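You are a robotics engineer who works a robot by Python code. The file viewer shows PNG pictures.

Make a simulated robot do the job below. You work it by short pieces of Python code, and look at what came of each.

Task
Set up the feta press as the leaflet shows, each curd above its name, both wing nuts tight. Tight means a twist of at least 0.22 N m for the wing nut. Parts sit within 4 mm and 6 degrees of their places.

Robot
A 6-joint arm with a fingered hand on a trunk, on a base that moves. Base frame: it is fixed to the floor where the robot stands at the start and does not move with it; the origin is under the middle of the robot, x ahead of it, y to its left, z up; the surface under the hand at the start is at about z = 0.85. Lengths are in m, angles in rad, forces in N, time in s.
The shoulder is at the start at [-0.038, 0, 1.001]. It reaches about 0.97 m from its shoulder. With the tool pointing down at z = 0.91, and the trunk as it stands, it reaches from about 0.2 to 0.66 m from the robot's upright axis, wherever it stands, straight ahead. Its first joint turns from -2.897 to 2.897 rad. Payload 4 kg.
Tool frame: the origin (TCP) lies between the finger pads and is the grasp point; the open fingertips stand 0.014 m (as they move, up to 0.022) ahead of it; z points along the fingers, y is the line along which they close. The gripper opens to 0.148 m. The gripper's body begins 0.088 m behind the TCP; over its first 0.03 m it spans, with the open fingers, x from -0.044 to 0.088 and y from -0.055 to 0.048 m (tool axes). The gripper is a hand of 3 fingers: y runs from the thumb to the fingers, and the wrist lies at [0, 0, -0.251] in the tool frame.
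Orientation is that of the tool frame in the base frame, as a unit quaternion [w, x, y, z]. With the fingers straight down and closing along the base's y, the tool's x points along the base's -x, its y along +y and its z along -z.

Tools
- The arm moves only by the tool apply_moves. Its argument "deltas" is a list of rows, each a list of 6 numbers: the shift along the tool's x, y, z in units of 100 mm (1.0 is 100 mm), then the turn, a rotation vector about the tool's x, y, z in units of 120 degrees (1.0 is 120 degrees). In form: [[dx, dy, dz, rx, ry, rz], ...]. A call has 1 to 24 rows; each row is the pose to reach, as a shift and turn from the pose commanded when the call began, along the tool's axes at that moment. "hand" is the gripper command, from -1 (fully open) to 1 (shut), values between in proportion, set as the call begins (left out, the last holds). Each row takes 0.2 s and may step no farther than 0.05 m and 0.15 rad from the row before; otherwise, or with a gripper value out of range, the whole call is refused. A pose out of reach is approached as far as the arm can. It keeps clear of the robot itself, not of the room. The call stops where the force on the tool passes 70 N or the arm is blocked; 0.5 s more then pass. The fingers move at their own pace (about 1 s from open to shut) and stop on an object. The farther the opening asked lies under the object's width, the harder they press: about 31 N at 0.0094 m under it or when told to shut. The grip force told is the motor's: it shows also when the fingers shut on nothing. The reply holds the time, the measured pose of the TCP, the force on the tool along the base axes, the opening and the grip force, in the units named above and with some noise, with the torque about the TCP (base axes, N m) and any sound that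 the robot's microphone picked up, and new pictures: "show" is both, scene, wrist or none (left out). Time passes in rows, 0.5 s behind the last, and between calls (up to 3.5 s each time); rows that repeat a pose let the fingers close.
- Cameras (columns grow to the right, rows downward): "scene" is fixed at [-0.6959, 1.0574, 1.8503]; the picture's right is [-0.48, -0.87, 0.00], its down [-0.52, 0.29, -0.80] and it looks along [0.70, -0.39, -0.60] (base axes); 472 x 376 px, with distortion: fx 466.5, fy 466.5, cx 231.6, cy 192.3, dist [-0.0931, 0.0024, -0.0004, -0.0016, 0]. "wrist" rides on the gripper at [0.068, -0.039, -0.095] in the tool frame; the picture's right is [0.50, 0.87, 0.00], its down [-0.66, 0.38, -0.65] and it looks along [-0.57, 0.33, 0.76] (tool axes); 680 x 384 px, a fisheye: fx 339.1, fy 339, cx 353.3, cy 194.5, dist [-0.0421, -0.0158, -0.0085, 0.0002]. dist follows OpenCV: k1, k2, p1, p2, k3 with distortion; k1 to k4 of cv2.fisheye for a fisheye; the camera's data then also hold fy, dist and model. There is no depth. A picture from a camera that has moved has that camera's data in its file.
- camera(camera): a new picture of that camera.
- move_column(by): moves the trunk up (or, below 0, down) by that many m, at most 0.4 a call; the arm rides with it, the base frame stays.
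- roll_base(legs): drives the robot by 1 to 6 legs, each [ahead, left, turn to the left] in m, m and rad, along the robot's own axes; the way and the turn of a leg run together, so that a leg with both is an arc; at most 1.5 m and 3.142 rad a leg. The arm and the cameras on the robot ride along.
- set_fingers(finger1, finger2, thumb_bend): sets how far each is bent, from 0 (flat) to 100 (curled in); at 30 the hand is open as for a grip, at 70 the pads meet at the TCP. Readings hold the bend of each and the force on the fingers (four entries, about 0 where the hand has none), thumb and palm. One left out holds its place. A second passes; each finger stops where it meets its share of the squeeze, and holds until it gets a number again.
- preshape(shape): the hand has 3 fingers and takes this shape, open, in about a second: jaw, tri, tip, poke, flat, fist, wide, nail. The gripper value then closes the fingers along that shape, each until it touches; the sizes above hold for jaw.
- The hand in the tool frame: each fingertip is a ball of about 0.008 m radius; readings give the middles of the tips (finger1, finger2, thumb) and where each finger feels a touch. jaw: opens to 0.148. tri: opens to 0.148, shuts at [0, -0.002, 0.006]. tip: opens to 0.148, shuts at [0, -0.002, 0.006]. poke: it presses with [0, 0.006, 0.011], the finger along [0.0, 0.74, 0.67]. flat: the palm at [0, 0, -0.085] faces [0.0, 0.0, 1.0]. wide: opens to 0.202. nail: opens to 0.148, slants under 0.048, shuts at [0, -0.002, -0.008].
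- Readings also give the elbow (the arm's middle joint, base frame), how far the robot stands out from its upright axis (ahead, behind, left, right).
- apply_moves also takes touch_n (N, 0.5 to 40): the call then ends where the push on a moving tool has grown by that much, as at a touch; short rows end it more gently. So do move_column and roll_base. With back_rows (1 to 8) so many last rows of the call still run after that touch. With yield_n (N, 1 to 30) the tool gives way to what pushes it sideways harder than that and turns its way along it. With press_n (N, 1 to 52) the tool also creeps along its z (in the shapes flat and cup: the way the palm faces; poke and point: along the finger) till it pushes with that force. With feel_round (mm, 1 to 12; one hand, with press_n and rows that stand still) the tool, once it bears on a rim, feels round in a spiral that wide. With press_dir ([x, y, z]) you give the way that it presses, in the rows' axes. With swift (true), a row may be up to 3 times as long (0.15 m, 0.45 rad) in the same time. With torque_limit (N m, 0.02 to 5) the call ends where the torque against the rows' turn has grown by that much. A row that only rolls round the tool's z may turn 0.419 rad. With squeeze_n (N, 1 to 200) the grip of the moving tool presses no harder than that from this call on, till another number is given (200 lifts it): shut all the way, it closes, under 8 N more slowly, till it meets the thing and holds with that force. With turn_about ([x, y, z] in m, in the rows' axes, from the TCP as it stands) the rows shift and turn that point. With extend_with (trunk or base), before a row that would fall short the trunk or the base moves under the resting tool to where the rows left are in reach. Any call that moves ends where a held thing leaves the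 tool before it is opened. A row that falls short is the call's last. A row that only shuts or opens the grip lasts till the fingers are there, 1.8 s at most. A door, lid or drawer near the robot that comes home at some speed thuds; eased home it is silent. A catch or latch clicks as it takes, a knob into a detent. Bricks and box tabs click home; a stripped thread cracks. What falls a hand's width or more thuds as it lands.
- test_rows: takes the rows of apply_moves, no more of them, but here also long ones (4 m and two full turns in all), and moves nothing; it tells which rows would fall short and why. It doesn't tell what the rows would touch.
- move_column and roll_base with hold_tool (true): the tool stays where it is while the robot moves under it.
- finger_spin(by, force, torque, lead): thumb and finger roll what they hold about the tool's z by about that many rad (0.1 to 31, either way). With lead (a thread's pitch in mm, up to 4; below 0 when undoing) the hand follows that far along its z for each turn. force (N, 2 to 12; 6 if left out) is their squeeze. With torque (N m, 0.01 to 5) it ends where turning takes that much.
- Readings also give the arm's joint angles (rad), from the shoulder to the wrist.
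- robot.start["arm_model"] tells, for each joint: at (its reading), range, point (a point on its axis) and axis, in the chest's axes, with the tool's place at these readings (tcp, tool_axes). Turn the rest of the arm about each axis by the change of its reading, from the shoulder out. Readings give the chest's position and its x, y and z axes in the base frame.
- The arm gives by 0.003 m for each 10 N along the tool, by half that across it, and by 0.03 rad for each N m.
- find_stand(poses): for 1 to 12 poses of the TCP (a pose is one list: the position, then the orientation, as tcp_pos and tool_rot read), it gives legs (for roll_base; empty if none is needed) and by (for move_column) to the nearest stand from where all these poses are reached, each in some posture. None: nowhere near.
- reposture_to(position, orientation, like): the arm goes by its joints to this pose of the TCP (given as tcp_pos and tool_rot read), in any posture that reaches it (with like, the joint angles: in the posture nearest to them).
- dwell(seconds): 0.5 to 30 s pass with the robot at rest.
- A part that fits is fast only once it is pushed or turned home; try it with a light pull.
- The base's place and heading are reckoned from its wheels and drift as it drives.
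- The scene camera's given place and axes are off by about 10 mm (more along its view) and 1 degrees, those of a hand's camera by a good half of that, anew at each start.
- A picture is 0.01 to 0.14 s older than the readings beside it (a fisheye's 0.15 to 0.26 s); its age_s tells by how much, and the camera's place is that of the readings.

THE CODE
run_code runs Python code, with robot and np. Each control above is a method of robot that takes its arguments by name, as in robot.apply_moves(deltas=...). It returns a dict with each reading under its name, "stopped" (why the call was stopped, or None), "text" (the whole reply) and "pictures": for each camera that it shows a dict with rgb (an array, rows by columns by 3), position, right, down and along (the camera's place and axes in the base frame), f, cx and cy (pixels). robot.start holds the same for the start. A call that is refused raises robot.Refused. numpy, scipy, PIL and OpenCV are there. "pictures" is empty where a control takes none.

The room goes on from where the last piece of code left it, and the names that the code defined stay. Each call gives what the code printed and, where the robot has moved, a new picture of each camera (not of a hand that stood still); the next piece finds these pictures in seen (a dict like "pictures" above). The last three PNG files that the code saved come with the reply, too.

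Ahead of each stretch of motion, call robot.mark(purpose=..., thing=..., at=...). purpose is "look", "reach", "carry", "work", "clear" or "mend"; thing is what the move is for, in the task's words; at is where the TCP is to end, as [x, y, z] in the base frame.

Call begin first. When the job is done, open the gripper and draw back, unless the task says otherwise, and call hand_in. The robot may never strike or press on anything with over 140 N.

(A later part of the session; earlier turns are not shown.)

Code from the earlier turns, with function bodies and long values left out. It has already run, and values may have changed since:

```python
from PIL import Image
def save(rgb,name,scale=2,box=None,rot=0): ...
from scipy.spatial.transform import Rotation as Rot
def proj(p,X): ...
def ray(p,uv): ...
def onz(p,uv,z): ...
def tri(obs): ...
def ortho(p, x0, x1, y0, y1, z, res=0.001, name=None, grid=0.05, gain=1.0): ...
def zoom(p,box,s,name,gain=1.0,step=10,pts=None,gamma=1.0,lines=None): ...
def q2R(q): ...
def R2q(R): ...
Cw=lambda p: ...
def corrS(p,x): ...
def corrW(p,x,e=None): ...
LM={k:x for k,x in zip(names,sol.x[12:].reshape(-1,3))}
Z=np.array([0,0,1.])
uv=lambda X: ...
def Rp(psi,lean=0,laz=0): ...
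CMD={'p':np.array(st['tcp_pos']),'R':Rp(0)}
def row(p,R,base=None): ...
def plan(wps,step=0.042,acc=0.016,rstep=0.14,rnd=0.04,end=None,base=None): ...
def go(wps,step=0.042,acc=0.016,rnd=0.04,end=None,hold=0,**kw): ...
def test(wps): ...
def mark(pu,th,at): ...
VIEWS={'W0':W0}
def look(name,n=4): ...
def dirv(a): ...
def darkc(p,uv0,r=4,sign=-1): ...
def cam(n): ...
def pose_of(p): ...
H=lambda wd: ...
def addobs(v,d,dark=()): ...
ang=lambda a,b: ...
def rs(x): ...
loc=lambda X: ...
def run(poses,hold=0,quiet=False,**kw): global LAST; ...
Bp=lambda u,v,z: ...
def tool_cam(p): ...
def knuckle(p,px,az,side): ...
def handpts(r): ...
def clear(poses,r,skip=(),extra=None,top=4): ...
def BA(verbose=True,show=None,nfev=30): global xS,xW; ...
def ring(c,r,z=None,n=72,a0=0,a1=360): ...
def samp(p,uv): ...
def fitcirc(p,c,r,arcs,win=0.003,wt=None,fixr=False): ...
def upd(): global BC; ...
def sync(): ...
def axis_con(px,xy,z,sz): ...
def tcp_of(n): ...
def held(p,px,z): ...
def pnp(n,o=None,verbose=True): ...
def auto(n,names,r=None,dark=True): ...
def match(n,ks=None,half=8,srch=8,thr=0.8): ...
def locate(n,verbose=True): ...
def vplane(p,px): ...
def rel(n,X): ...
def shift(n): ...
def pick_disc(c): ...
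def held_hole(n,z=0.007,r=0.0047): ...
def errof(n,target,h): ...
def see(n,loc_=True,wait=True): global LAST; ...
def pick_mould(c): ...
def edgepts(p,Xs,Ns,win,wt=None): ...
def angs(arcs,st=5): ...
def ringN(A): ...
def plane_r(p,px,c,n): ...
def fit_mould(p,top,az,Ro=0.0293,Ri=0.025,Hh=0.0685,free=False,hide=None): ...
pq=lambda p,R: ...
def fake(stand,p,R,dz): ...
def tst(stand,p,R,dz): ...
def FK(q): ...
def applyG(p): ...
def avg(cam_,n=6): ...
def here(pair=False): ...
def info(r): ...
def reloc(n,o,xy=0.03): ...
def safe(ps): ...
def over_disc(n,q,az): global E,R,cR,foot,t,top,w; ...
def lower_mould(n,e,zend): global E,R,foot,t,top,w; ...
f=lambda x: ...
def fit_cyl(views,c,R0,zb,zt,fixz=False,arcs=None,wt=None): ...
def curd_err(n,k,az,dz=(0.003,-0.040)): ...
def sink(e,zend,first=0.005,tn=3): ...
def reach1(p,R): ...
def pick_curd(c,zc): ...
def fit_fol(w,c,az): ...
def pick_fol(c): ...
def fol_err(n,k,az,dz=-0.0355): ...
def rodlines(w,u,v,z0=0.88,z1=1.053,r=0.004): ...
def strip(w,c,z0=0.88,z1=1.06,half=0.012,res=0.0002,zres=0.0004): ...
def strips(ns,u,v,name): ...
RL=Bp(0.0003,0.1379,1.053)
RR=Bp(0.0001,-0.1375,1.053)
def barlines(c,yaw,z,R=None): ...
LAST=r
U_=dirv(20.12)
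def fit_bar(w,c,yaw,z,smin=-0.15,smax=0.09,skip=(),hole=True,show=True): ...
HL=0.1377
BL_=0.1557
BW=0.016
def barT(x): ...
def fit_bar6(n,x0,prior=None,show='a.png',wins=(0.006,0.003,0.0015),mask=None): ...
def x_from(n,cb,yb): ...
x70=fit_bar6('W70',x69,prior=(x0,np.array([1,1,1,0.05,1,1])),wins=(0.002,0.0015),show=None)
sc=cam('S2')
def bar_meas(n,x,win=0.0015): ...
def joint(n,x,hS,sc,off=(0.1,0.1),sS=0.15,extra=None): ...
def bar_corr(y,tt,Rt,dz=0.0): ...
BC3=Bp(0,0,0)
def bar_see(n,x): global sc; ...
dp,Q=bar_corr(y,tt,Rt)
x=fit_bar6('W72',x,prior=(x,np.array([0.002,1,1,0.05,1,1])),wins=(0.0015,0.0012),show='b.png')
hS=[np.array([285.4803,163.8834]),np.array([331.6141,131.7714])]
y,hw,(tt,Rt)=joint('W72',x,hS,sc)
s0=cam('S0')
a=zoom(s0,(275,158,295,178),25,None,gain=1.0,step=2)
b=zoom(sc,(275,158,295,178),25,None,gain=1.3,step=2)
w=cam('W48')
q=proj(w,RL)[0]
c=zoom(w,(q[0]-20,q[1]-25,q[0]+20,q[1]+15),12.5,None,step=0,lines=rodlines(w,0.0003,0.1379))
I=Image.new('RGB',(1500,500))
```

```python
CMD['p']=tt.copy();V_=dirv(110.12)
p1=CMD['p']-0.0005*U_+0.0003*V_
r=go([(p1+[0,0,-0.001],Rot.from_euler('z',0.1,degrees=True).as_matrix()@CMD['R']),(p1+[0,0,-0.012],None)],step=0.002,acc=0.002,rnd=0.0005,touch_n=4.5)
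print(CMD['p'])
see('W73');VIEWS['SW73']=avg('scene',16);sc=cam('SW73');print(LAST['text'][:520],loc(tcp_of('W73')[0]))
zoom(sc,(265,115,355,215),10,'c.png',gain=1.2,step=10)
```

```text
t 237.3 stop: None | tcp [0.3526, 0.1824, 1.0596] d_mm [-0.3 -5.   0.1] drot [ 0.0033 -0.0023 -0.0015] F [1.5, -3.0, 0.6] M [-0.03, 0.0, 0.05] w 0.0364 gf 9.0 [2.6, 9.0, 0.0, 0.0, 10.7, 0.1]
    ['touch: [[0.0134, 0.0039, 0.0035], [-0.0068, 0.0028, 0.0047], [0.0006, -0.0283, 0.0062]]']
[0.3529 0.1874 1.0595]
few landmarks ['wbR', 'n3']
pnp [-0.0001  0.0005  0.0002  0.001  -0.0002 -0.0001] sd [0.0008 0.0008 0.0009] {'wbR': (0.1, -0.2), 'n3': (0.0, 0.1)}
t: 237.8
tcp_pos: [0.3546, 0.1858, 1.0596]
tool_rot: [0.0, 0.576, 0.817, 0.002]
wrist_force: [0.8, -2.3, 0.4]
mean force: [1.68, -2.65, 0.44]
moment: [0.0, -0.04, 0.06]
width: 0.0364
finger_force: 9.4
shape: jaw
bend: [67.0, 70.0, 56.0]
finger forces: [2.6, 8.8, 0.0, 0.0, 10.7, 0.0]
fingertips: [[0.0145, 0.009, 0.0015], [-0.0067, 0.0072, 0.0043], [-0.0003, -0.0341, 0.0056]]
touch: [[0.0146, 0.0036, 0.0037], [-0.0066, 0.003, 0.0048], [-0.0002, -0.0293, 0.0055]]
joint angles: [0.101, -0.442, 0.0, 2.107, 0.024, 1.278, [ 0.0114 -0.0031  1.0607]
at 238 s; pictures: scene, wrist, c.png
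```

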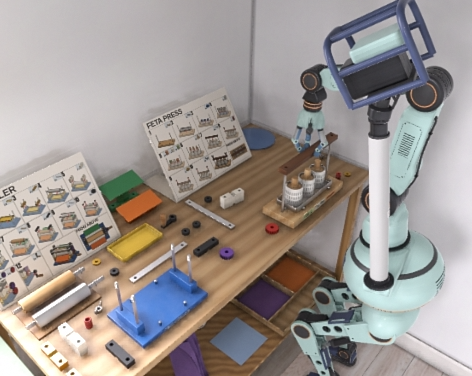

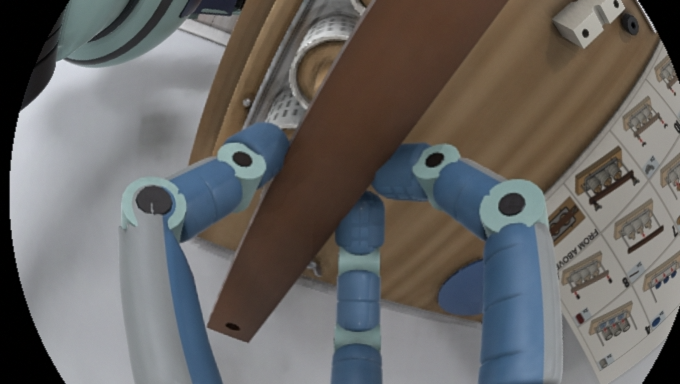

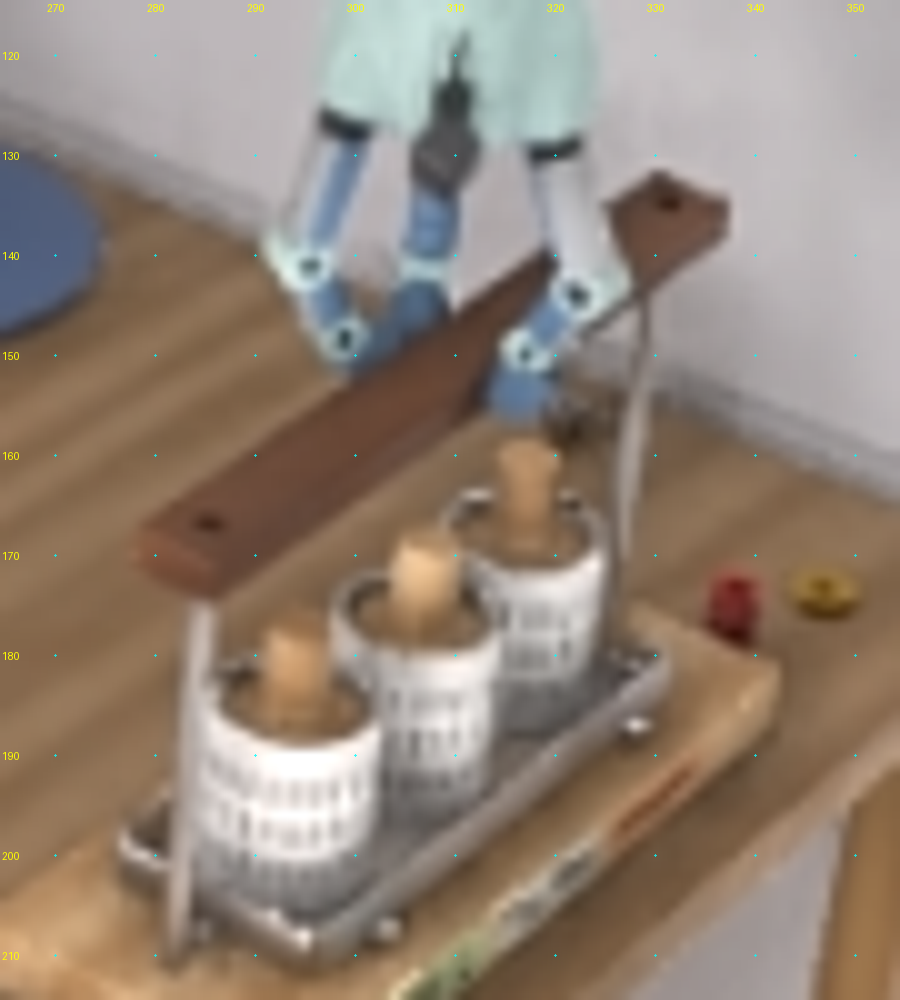

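```python
p1=CMD['p']-0.0015*V_+0.0002*U_
r=go([(p1+[0,0,-0.005],None),(np.r_[p1[:2],0.990],None)],step=0.005,acc=0.005,end=0.002,rnd=0.001,touch_n=6)
print(CMD['p'])
see('W74');VIEWS['SW74']=avg('scene',16);sc=cam('SW74');print(LAST['text'][:520],loc(tcp_of('W74')[0]))
zoom(sc,(265,115,355,215),10,'c.png',gain=1.2,step=10)
```

```text
t 239.6 stop: stopped in row 7: the force on the tool changed by as much as was asked; the commanded pose now lies on the row's line, as far along as the tool got | tcp [0.3541, 0.1832, 1.0358] d_mm [ 0.5 -2.9 -1.7] drot [ 0.0044 -0.0006 -0.0015] F [-0.2, 0.5, -3.7] M [0.02, -0.02, 0.04] w 0.0365 gf 9.1 [2.2, 8.6, 0.0, 0.1, 9.9, 0.1]
    ['touch: [[0.0156, 0.0035, 0.0033], [-0.0067, 0.0027, 0.0053], [-0.0006, -0.029, 0.0057]]']
[0.3536 0.1861 1.0375]
pnp [-0.      0.0001 -0.0009  0.0011  0.0012 -0.0014] sd [0.0005 0.0008 0.0007] {'wbR': (0.0, 0.1), 'n3': (-0.1, -0.1), 'nutR': (0.0, -0.2)}
t: 240.2
tcp_pos: [0.3563, 0.1868, 1.0358]
tool_rot: [-0.001, 0.576, 0.817, 0.002]
wrist_force: [-0.4, -1.6, -2.5]
mean force: [-0.6, -1.14, -3.67]
moment: [0.01, -0.04, 0.08]
width: 0.0365
finger_force: 9.1
shape: jaw
bend: [66.0, 70.0, 56.0]
finger forces: [1.9, 7.7, 0.1, 0.0, 11.2, 0.0]
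fingertips: [[0.015, 0.009, 0.003], [-0.0067, 0.0072, 0.0043], [0.0008, -0.0344, 0.0066]]
touch: [[0.0157, 0.0021, 0.0032], [-0.0067, 0.0032, 0.0052], [0.0001, -0.0288, 0.0057]]
joint angles: [0.103, -0.424, 0.0, 2.162, 0.026, 1. [ 0.0115 -0.0039  1.0367]
at 240 s; pictures: scene, wrist, c.png
```

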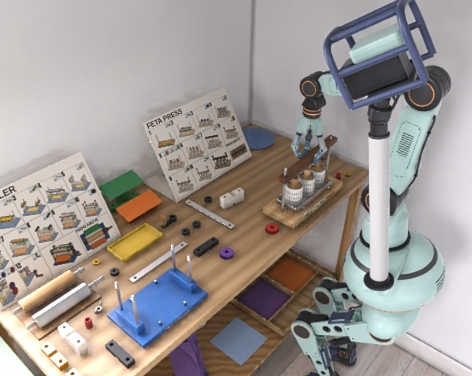

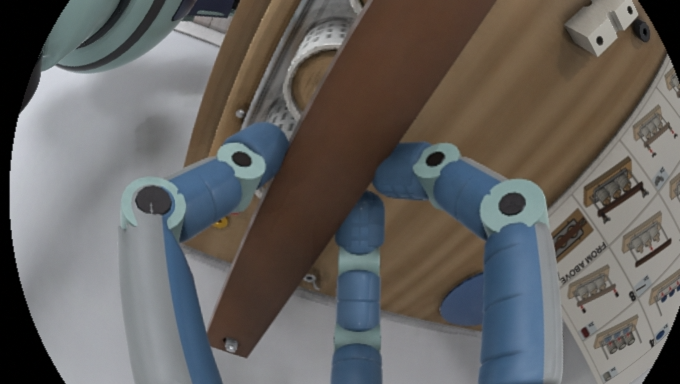

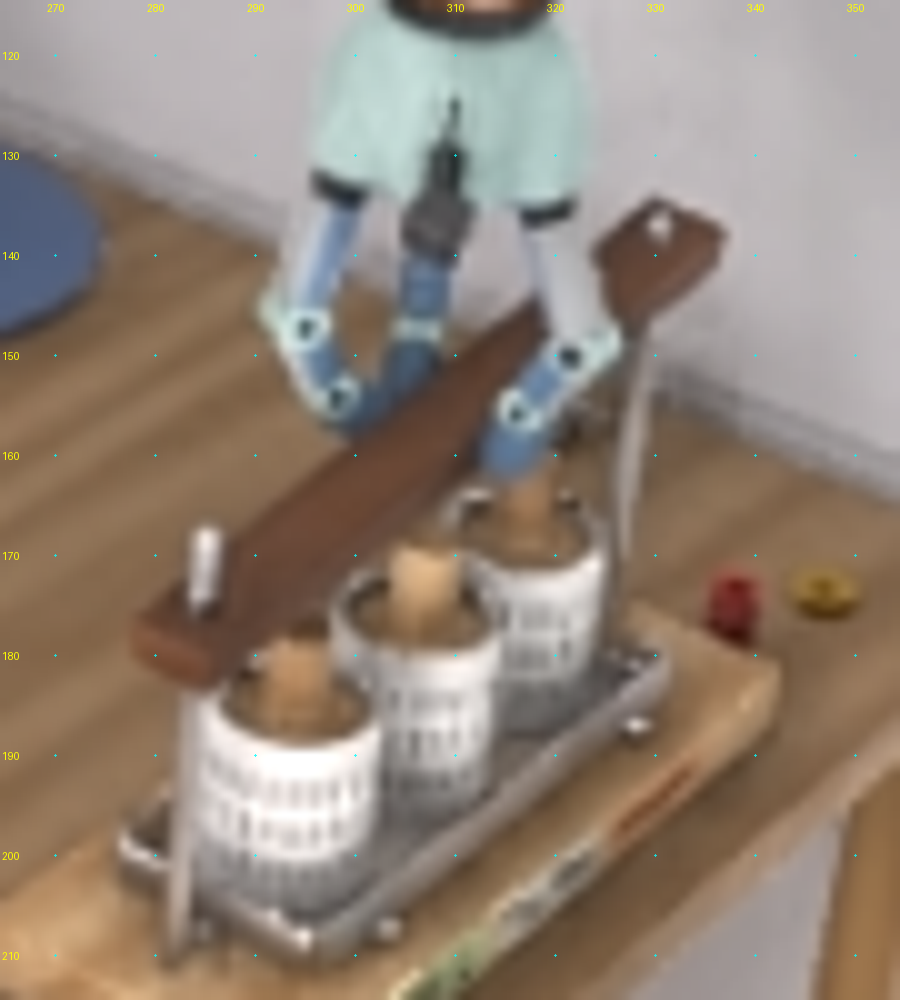

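```python
p1=CMD['p']-0.0008*V_-0.0003*U_
r=go([(p1+[0,0,-0.002],Rot.from_euler('z',0.3,degrees=True).as_matrix()@CMD['R']),(p1+[0,0,-0.016],None)],step=0.003,acc=0.002,rnd=0.0005,touch_n=13)
print(CMD['p'])
see('W75');VIEWS['SW75']=avg('scene',8);sc=cam('SW75');print(LAST['text'][:520],loc(tcp_of('W75')[0]))
zoom(sc,(265,115,355,215),10,'c.png',gain=1.2,step=10)
```

```text
t 242.1 stop: None | tcp [0.3534, 0.1821, 1.0207] d_mm [-0.2 -3.1 -0.8] drot [ 0.0072 -0.0001 -0.0012] F [1.6, 0.4, -3.1] M [0.01, -0.02, 0.03] w 0.0348 gf 8.8 [2.9, 5.8, 0.0, 0.1, 7.1, 0.1]
    ['touch: [[0.013, 0.0028, -0.0015], [-0.006, 0.0035, -0.0015], [-0.0002, -0.0285, -0.0012]]']
[0.3536 0.1852 1.0215]
few landmarks ['wbR']
pnp [ 0.0001  0.0002  0.0002  0.0004 -0.0002  0.0001] sd [0.0008 0.0008 0.0009] {'wbR': (0.1, -0.0)}
t: 242.6
tcp_pos: [0.3551, 0.1853, 1.0206]
tool_rot: [-0.002, 0.574, 0.819, 0.003]
wrist_force: [-0.7, -0.8, -4.6]
mean force: [0.27, -0.21, -3.27]
moment: [0.04, -0.02, -0.01]
width: 0.0346
finger_force: 8.5
shape: jaw
bend: [67.0, 71.0, 57.0]
finger forces: [2.1, 5.0, 0.0, 0.0, 7.6, 0.0]
fingertips: [[0.0134, 0.0102, 0.0021], [-0.0039, 0.0074, 0.0031], [0.0002, -0.0315, 0.0066]]
touch: [[0.0134, 0.0045, -0.0009], [-0.0053, 0.0042, -0.002], [-0.0006, -0.0274, -0.0006]]
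joint angles: [0.108, -0.415, 0.0, 2.203, 0.0 [ 0.0107 -0.0047  1.0205]
at 243 s; pictures: scene, wrist, c.png
```

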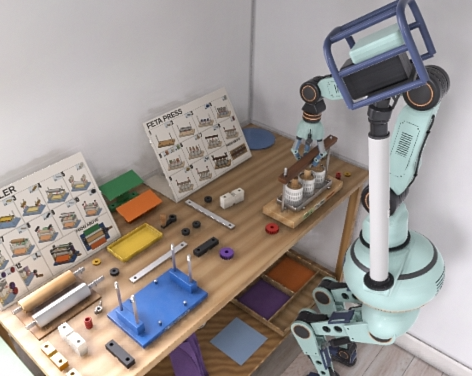

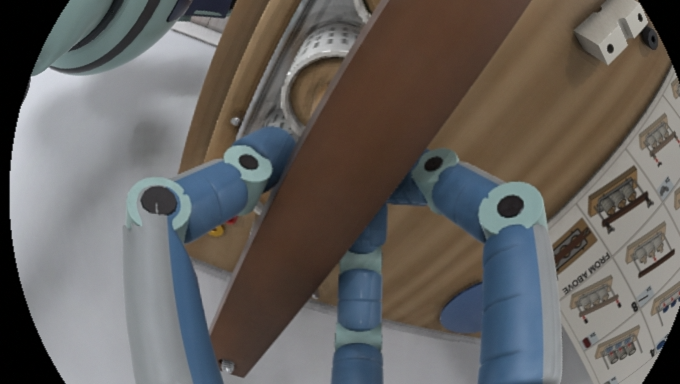

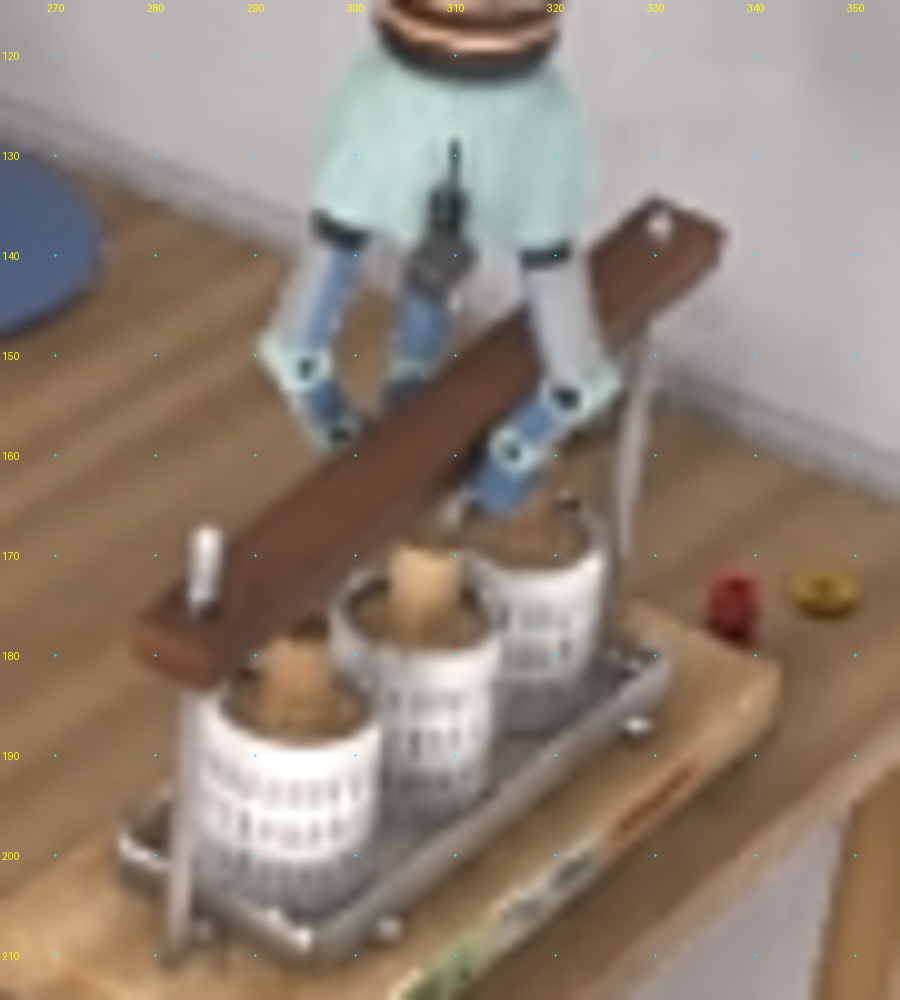

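```python
xx=np.array([0.002,-0.0124,-0.013,-0.04,np.radians(-5),0.0])
t,R=tcp_of('W75')
print('holes from scene', [loc(onz(sc,q,z)[0]) for q,z in (((284.8,175.3),1.023),((330.6,137.6),1.047))])
p_=tool_cam(VIEWS['W75'])
L=[];c_,Rb=barT(xx);s_=np.linspace(-BL_,BL_,60)
zoom(p_,(180,0,560,384),3,'b.png',gain=1.4,step=0,lines=[proj(p_,c_+np.outer(s_,Rb[:,0])+sd*BW*Rb[:,1]) for sd in (1,-1)])
print('top at v=-0.105',loc(t+R@(c_-0.105*Rb[:,0])))
tgt=Bp(0.008,-0.105,1.040)
ps=plan([(tgt,Rp(-69.88))],step=0.03,acc=0.01)
clear(ps,0.045,top=4);print(safe(ps))
mark('mend','bar',tgt)
run([(CMD['p'],CMD['R'])],hold=0,hand=H(0.074))
run(ps)
see('W76');print(loc(tcp_of('W76')[0]))
VIEWS['SW76']=avg('scene',8);sc=cam('SW76');zoom(sc,(265,115,355,215),10,'c.png',gain=1.2,step=10)
```

```text
holes from scene [array([-0.0003,  0.1367,  1.023 ]), array([-0.001 , -0.1364,  1.047 ])]
top at v=-0.105 [-0.0014 -0.1075  1.0423]
6 rows [('rodR', (0.018, 4)), ('sM', (0.032, 0)), ('sR', (0.036, 1)), ('sL', (0.044, 0))]
True
t 243.5 stop: None | tcp [0.354, 0.1827, 1.0213] d_mm [ 0.4 -2.5 -0.2] drot [ 0.0072 -0.0001 -0.0012] F [0.3, -0.5, -0.1] M [0.0, -0.01, -0.07] w 0.0735 gf 0.1 [0.0, 0.1, 0.1, 0.1, 0.1, 0.0]
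    ['mean force: [-0.59, -0.27, -1.53]']
t 245.2 stop: None | tcp [0.3841, 0.0876, 1.04] d_mm [-0.5 -1.7  0. ] drot [ 0.0005 -0.0028 -0.0038] F [0.1, 0.1, -0.2] M [0.02, 0.02, -0.02] w 0.074 gf 0.1 [0.0, 0.0, 0.0, 0.1, 0.1, 0.1]
few landmarks ['bFR', 'rodR']
pnp [-0.0005  0.0006 -0.0003  0.0007  0.0004 -0.001 ] sd [0.0007 0.0008 0.001 ] {'bFR': (0.0, -0.5)}
[ 0.007  -0.1037  1.0382]
at 246 s; pictures: scene, wrist, b.png, c.png
```

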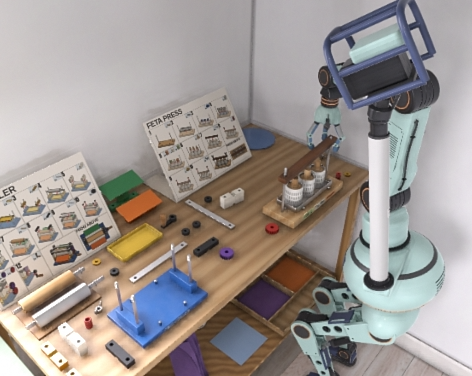

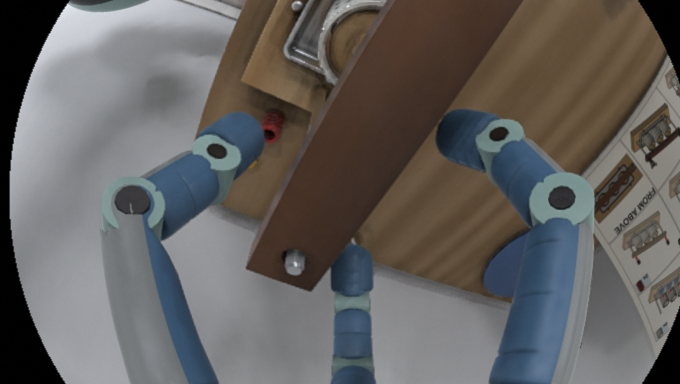

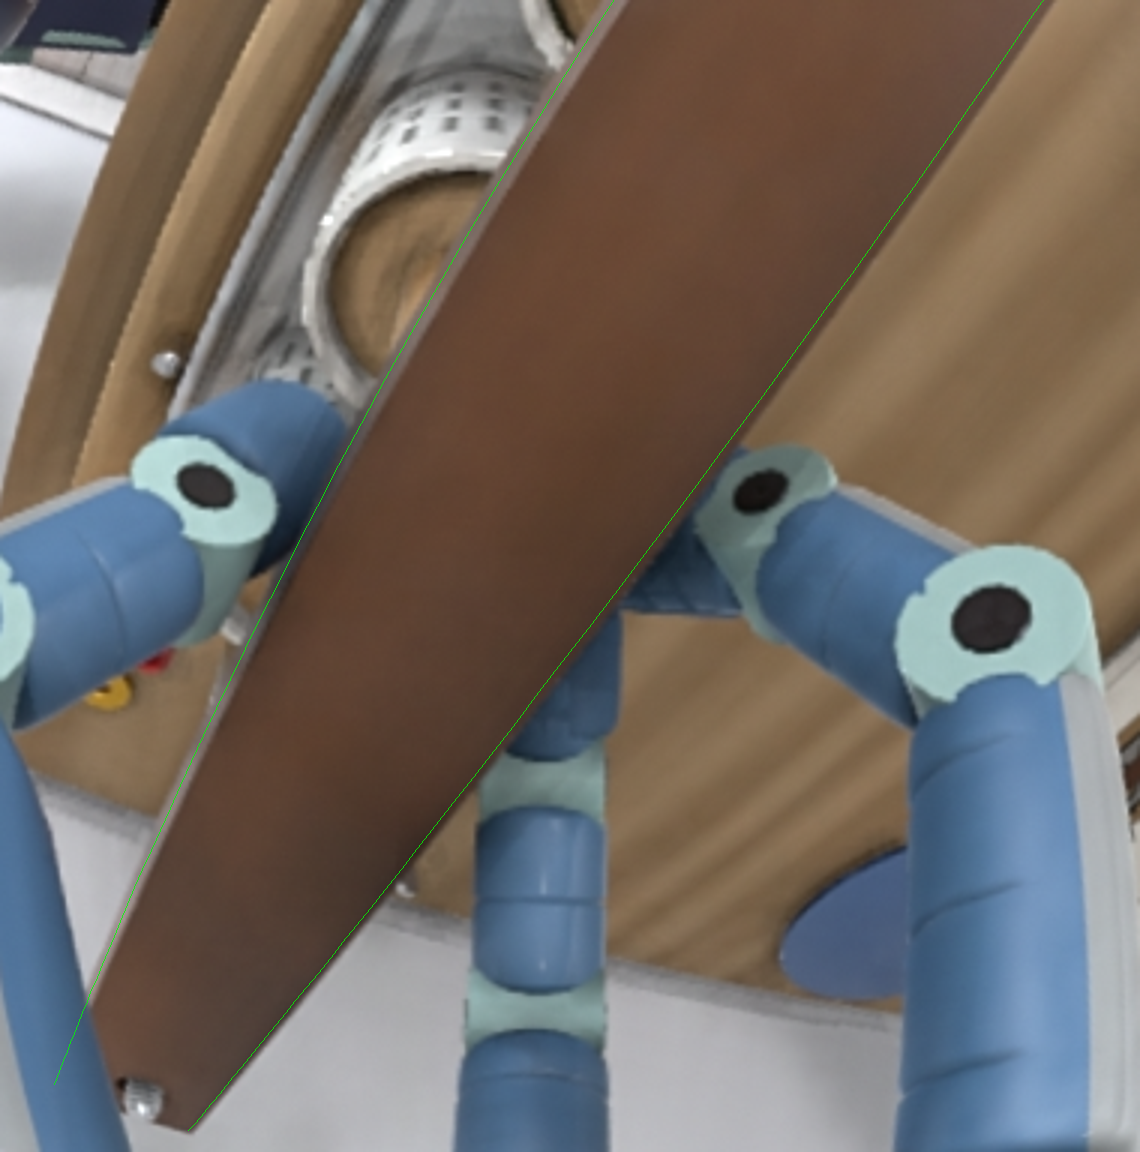

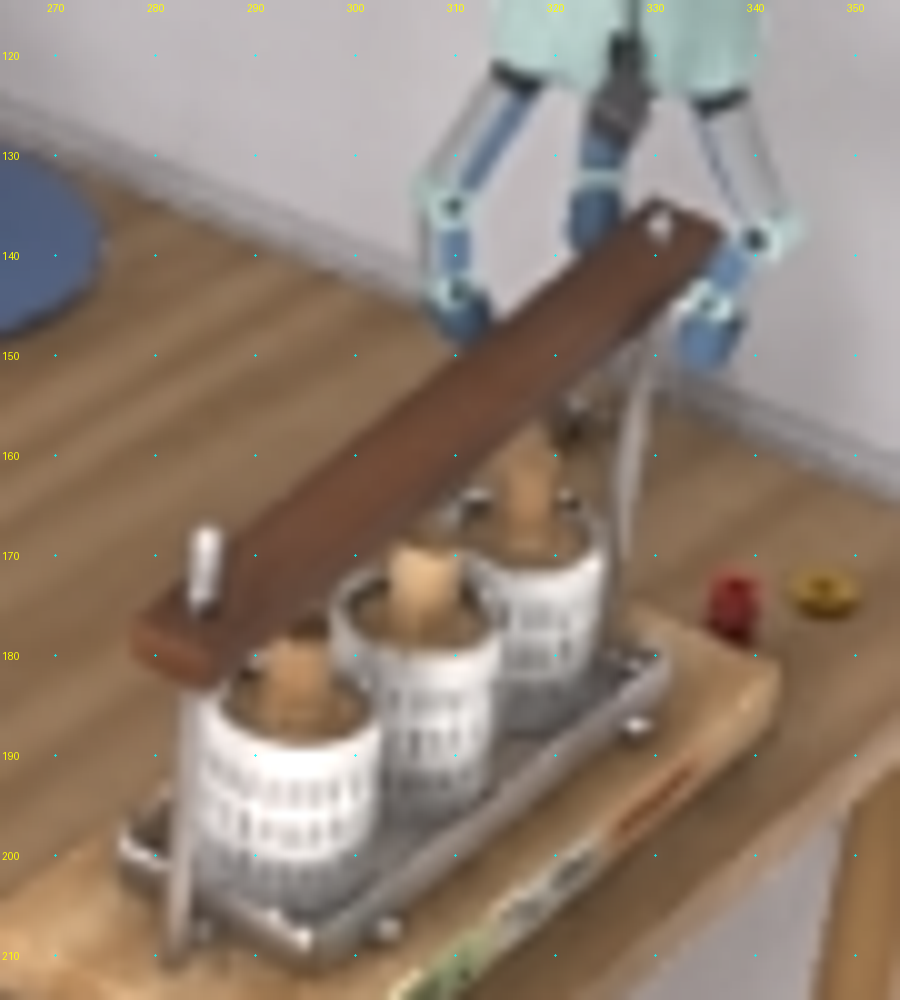

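```python
w=cam('W76');zoom(w,(240,215,340,305),10,'a.png',gain=1.6,step=0,lines=rodlines(w,0.0001,-0.1375,z0=1.04))
shift('W76')
r=run([(CMD['p']+0.0007*U_+[0,0,0.001],CMD['R'])],hold=4,hand=1,squeeze_n=18);print(r['fingertips'],r['bend'])
```

```text
t 247.1 stop: None | tcp [0.3857, 0.0879, 1.041] d_mm [ 1.8 -2.5  1.8] drot [-0.0023 -0.0033 -0.0038] F [0.2, 0.3, -0.1] M [0.01, 0.0, -0.03] w 0.0442 gf 0.0 [0.6, 0.0, 0.1, 0.1, 0.4, 0.0]
    ['mean force: [-0.46, 0.0, 0.28]', 'touch: [[0.0229, 0.0063, 0.0074], -, [-0.0003, -0.0263, 0.006]]']
[[0.0219, 0.0127, 0.006], [-0.0251, 0.0148, 0.0067], [-0.0001, -0.0337, 0.006]] [60.0, 58.0, 56.0]
at 247 s; pictures: scene, wrist, a.png
```

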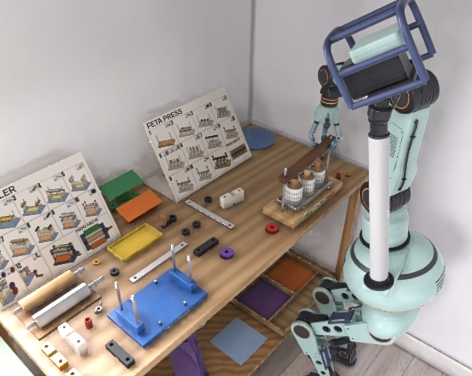

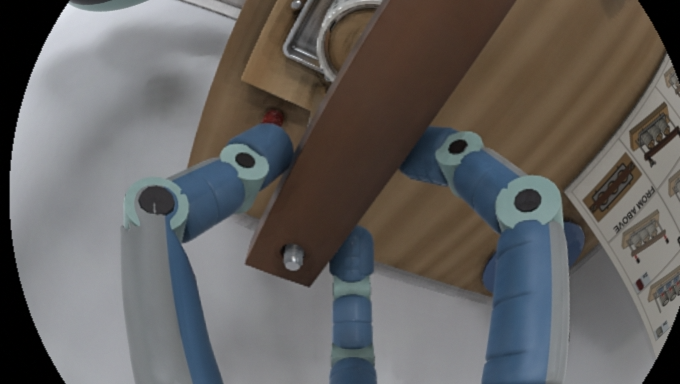

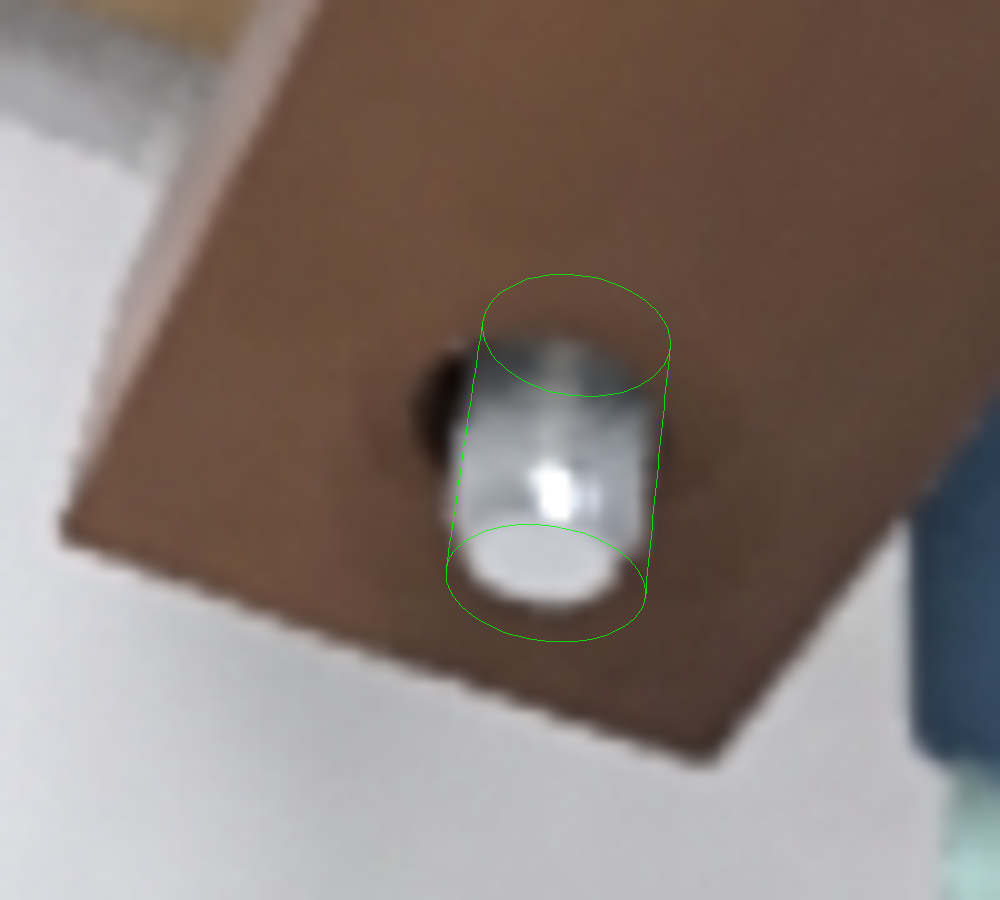

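```python
r=robot.dwell(seconds=0.5);LAST=r;info(r);print(r['fingertips'],r['bend'])
if r['finger_force']>14:
    p1=CMD['p'].copy()
    mark('mend','bar',np.r_[p1[:2],0.993])
    r=go([(p1+[0,0,-0.009],None)],step=0.003,acc=0.002,touch_n=16);print(r['fingertips'])
    VIEWS['SW77']=avg('scene',8);sc=cam('SW77');zoom(sc,(265,115,355,215),10,'c.png',gain=1.2,step=10)
```

```text
t 247.6 stop: None | tcp [0.3859, 0.0878, 1.041] d_mm [ 2.  -2.6  1.8] drot [-0.0023 -0.0033 -0.0038] F [1.0, -0.3, -0.4] M [0.01, 0.0, -0.01] w 0.0412 gf 0.1 [0.3, 1.1, 0.0, 0.1, 0.5, 0.0]
    ['mean force: [0.75, -0.24, 0.12]', 'touch: [-, [-0.0208, 0.0063, 0.0065], [0.0, -0.0268, 0.0057]]']
[[0.0219, 0.0127, 0.006], [-0.0198, 0.012, 0.0057], [-0.0001, -0.0337, 0.006]] [61.0, 61.0, 56.0]
at 248 s; pictures: scene, wrist
```

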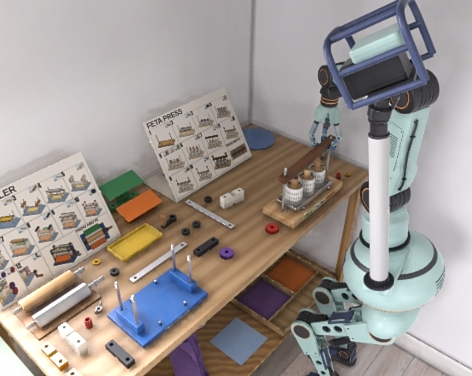

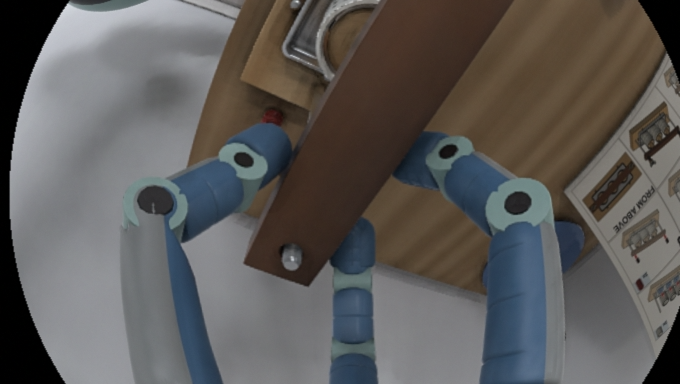

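```python
r=robot.dwell(seconds=1.0);LAST=r;info(r);print(r['fingertips'],r['bend'])
if r['finger_force']>14:
    p1=CMD['p'].copy()
    mark('mend','bar',np.r_[p1[:2],0.993])
    r=go([(p1+[0,0,-0.009],None)],step=0.003,acc=0.002,touch_n=16);print(r['fingertips'])
    VIEWS['SW77']=avg('scene',8);sc=cam('SW77');zoom(sc,(265,115,355,215),10,'c.png',gain=1.2,step=10)
```

```text
t 248.6 stop: None | tcp [0.388, 0.0885, 1.0406] d_mm [ 4.1 -1.9  1.4] drot [-0.0023 -0.0033 -0.001 ] F [3.0, 0.1, 0.1] M [0.0, -0.01, 0.05] w 0.0356 gf 0.1 [0.1, 4.2, 0.1, 0.0, 0.9, 0.0]
    ['mean force: [1.96, -0.05, 0.17]', 'touch: [-, [-0.0123, 0.0052, 0.0088], [-0.0008, -0.0263, 0.0058]]']
[[0.0219, 0.0127, 0.006], [-0.0115, 0.0113, 0.008], [-0.0001, -0.0337, 0.006]] [61.0, 65.0, 56.0]
at 249 s; pictures: scene, wrist
```

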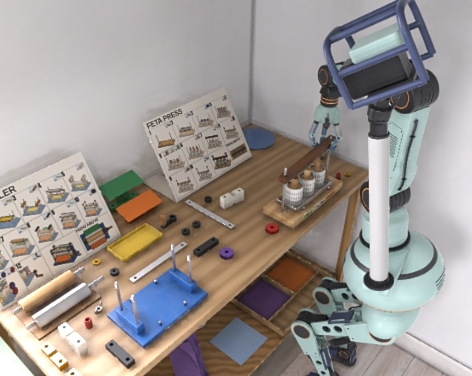

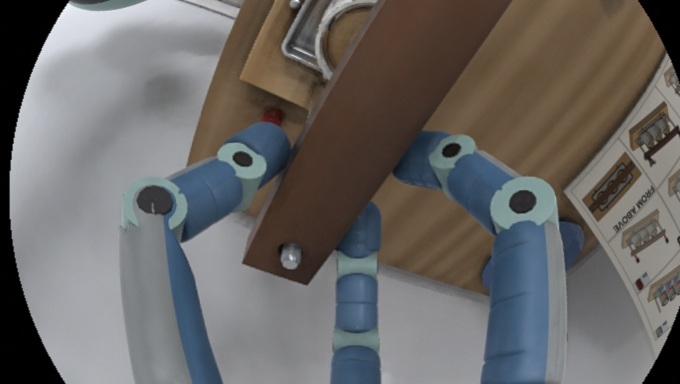

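```python
r=robot.dwell(seconds=1.2);LAST=r;info(r);print(r['fingertips'],r['bend'])
if r['finger_force']>14:
    p1=CMD['p'].copy()
    mark('mend','bar',np.r_[p1[:2],0.993])
    r=go([(p1+[0,0,-0.009],None)],step=0.003,acc=0.002,touch_n=16);print(r['fingertips'])
    VIEWS['SW77']=avg('scene',8);sc=cam('SW77');zoom(sc,(265,115,355,215),10,'c.png',gain=1.2,step=10)
```

```text
t 249.8 stop: None | tcp [0.3881, 0.0871, 1.0398] d_mm [ 4.2 -3.3  0.6] drot [-0.0006 -0.0044 -0.0038] F [5.7, -0.1, -0.8] M [0.03, -0.04, -0.09] w 0.0313 gf 18.1 [11.7, 18.5, 0.1, 0.0, 18.7, 0.0]
    ['mean force: [3.91, 0.23, 0.2]', 'touch: [[0.0097, 0.0058, 0.0032], [-0.0002, 0.0052, 0.0036], [-0.0003, -0.0282, 0.0064]]']
[[0.0112, 0.0099, 0.0016], [-0.0009, 0.0094, 0.0055], [0.0003, -0.0323, 0.0063]] [68.0, 71.0, 57.0]
t 251.2 stop: stopped in row 4: the force on the tool changed by as much as was asked; the commanded pose now lies on the row's line, as far along as the tool got | tcp [0.3875, 0.0874, 1.0396] d_mm [ 3.6 -3.   0.4] drot [ 0.0005 -0.0028 -0.0066] F [3.3, 0.7, 3.1] M [-0.02, 0.01, -0.16] w 0.0323 gf 18.2 [14.1, 20.1, 0.0, 0.0, 18.2, 0.1]
    ['touch: [[0.0087, 0.0067, 0.0015], [0.001, 0.0053, 0.0044], [0.0, -0.0283, 0.0052]]']
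[[0.0109, 0.0099, 0.001], [0.0003, 0.0088, 0.0044], [0.0005, -0.0324, 0.0056]]
at 251 s; pictures: scene, wrist, c.png
```

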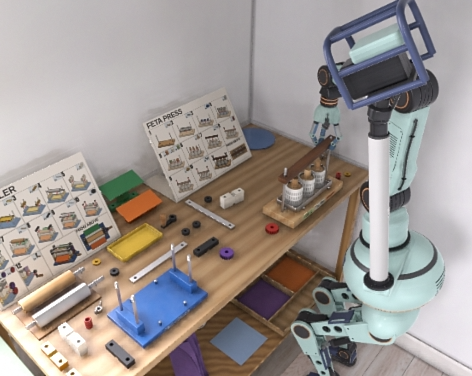

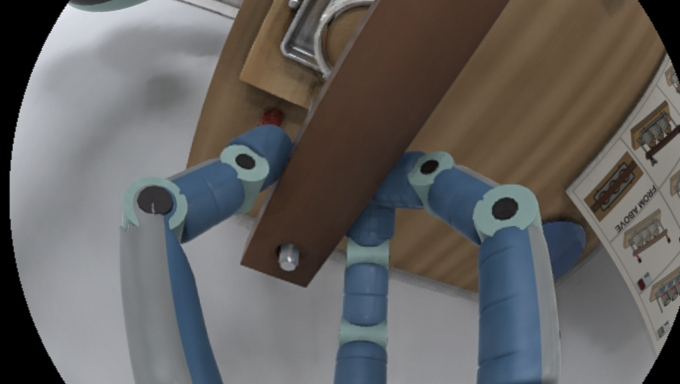

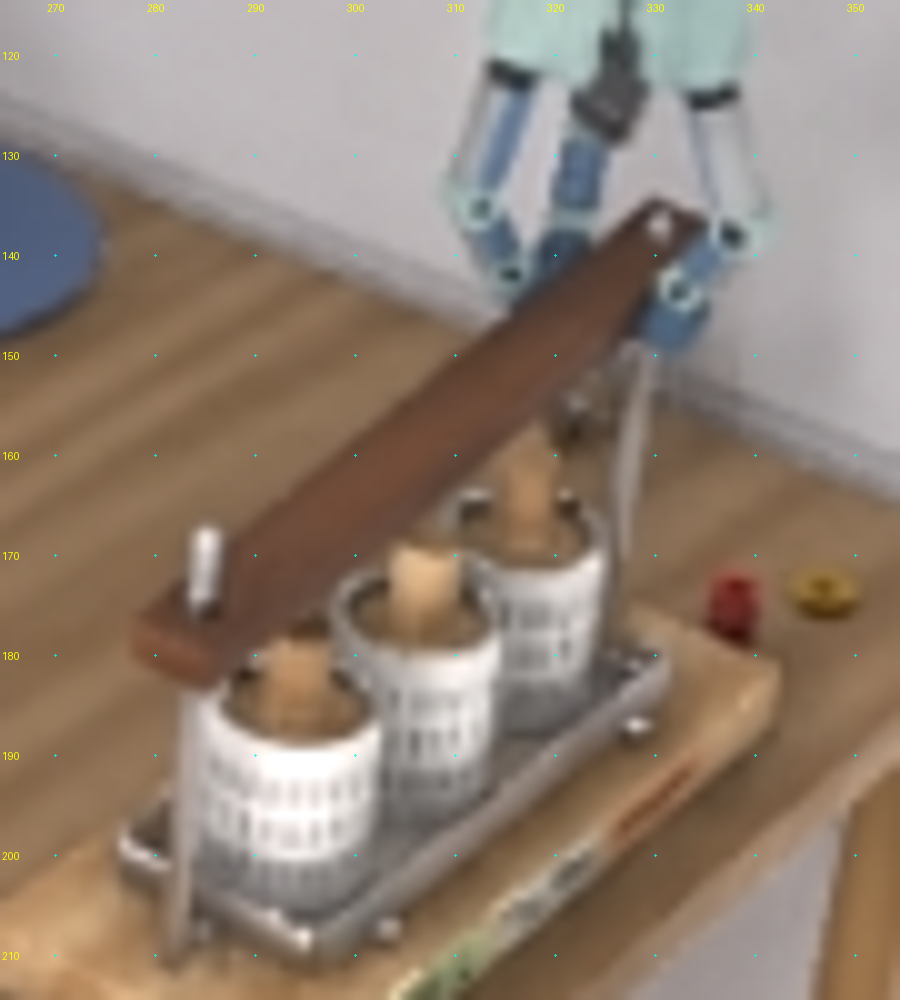

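```python
p1=CMD['p'].copy();print(p1)
Q=Rot.from_euler('z',-0.25,degrees=True).as_matrix()@CMD['R']
ps=[(p1+0.0008*(i+1)*U_+[0,0,-0.0005*(i+1)],Q) for i in range(5)]
r=run(ps,touch_n=14);print(r['fingertips'])
see('W78');print(LAST['text'][:230]);w=cam('W78');zoom(w,(230,205,340,305),9,'a.png',gain=1.6,step=0)
VIEWS['SW78']=avg('scene',8);sc=cam('SW78');zoom(sc,(265,115,355,215),8,'c.png',gain=1.2,step=10)
```

```text
[0.3839 0.0904 1.0392]
t 252.4 stop: None | tcp [0.3884, 0.0874, 1.0395] d_mm [ 0.7 -4.4  2.8] drot [ 0.0011  0.0016 -0.0022] F [-0.5, 1.8, 7.5] M [-0.02, 0.09, -0.13] w 0.0325 gf 18.4 [14.6, 20.0, 0.0, 0.0, 21.8, 0.0]
    ['touch: [[0.0078, 0.0054, 0.0016], [0.0013, 0.0055, 0.0044], [0.0003, -0.0284, 0.005]]']
[[0.0109, 0.0099, 0.001], [0.0003, 0.0088, 0.0044], [0.0005, -0.0324, 0.0056]]
few landmarks ['bFR']
pnp [-0.0006  0.0015 -0.0005  0.0012  0.0004 -0.0014] sd [0.0008 0.0012 0.0011] {'bFR': (0.1, -0.8)}
t: 252.9
tcp_pos: [0.3899, 0.0906, 1.0395]
tool_rot: [0.0, 0.579, 0.815, 0.0]
wrist_force: [-1.8, 0.8, 6.4]
mean force: [-1.11, 1.48, 5.99]
moment: [-0.02, 0.14, -0.13]
width: 0.0324
finger_force: 17.7
shape: jaw
bend: [69.0, 72.0
at 253 s; pictures: scene, wrist, a.png, c.png
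```

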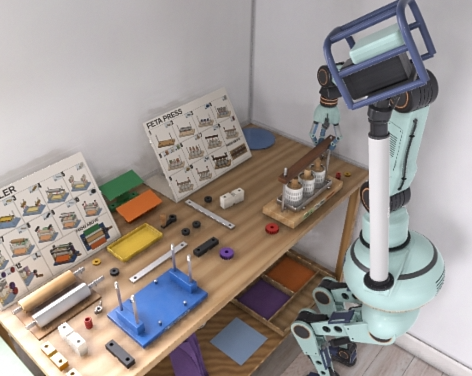

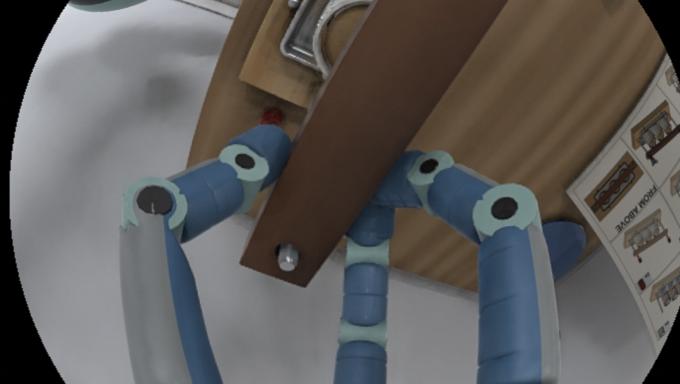

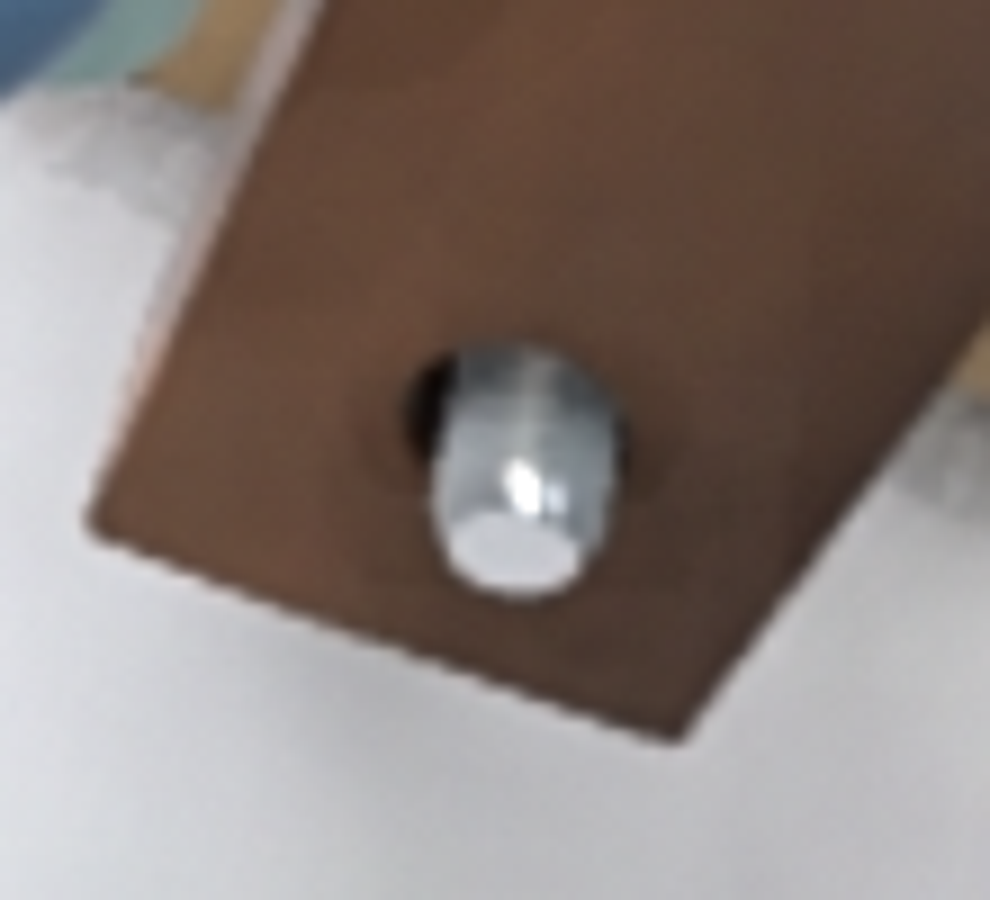

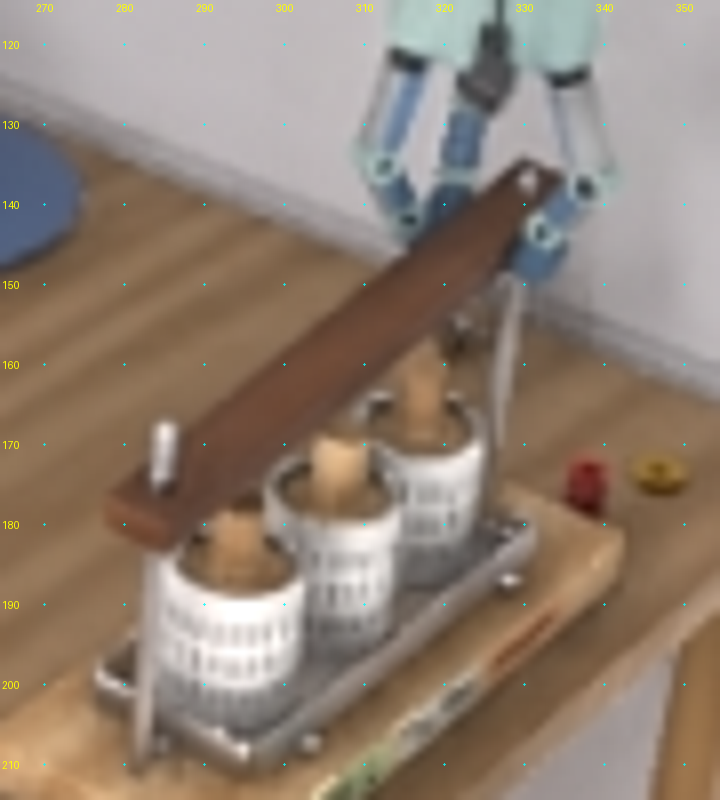

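```python
p1=CMD['p'].copy()
ps=[(p1+0.0009*(i+1)*U_+[0,0,-0.0001*(i+1)],CMD['R']) for i in range(5)]
r=run(ps,touch_n=14);print(r['fingertips'])
see('W79');print(LAST['text'][:230]);w=cam('W79');zoom(w,(230,205,340,305),9,'a.png',gain=1.6,step=0)
VIEWS['SW79']=avg('scene',8);sc=cam('SW79');zoom(sc,(265,115,355,215),8,'c.png',gain=1.2,step=10)
```

```text
t 254.1 stop: None | tcp [0.3897, 0.0885, 1.0394] d_mm [-2.2 -4.9  3.2] drot [-0.0026  0.0067  0.0006] F [-7.2, -1.0, 9.1] M [-0.07, 0.23, -0.13] w 0.0334 gf 17.6 [0.0, 18.8, 0.0, 0.0, 24.3, 0.1]
    ['touch: [-, [0.0022, 0.0044, 0.0024], [0.0001, -0.0295, 0.0062]]']
[[0.0106, 0.007, 0.0009], [0.0008, 0.0075, 0.0044], [-0.0004, -0.0349, 0.0057]]
few landmarks ['bFR']
pnp [-0.0002  0.0014 -0.0005  0.0011  0.0001 -0.001 ] sd [0.0007 0.0011 0.0011] {'bFR': (0.3, -0.5)}
t: 254.6
tcp_pos: [0.3912, 0.0918, 1.0394]
tool_rot: [-0.002, 0.578, 0.816, -0.003]
wrist_force: [-7.8, -0.9, 8.8]
mean force: [-7.73, -1.16, 8.93]
moment: [-0.06, 0.2, -0.11]
width: 0.0337
finger_force: 18.2
shape: jaw
bend: [70.
at 255 s; pictures: scene, wrist, a.png, c.png
```

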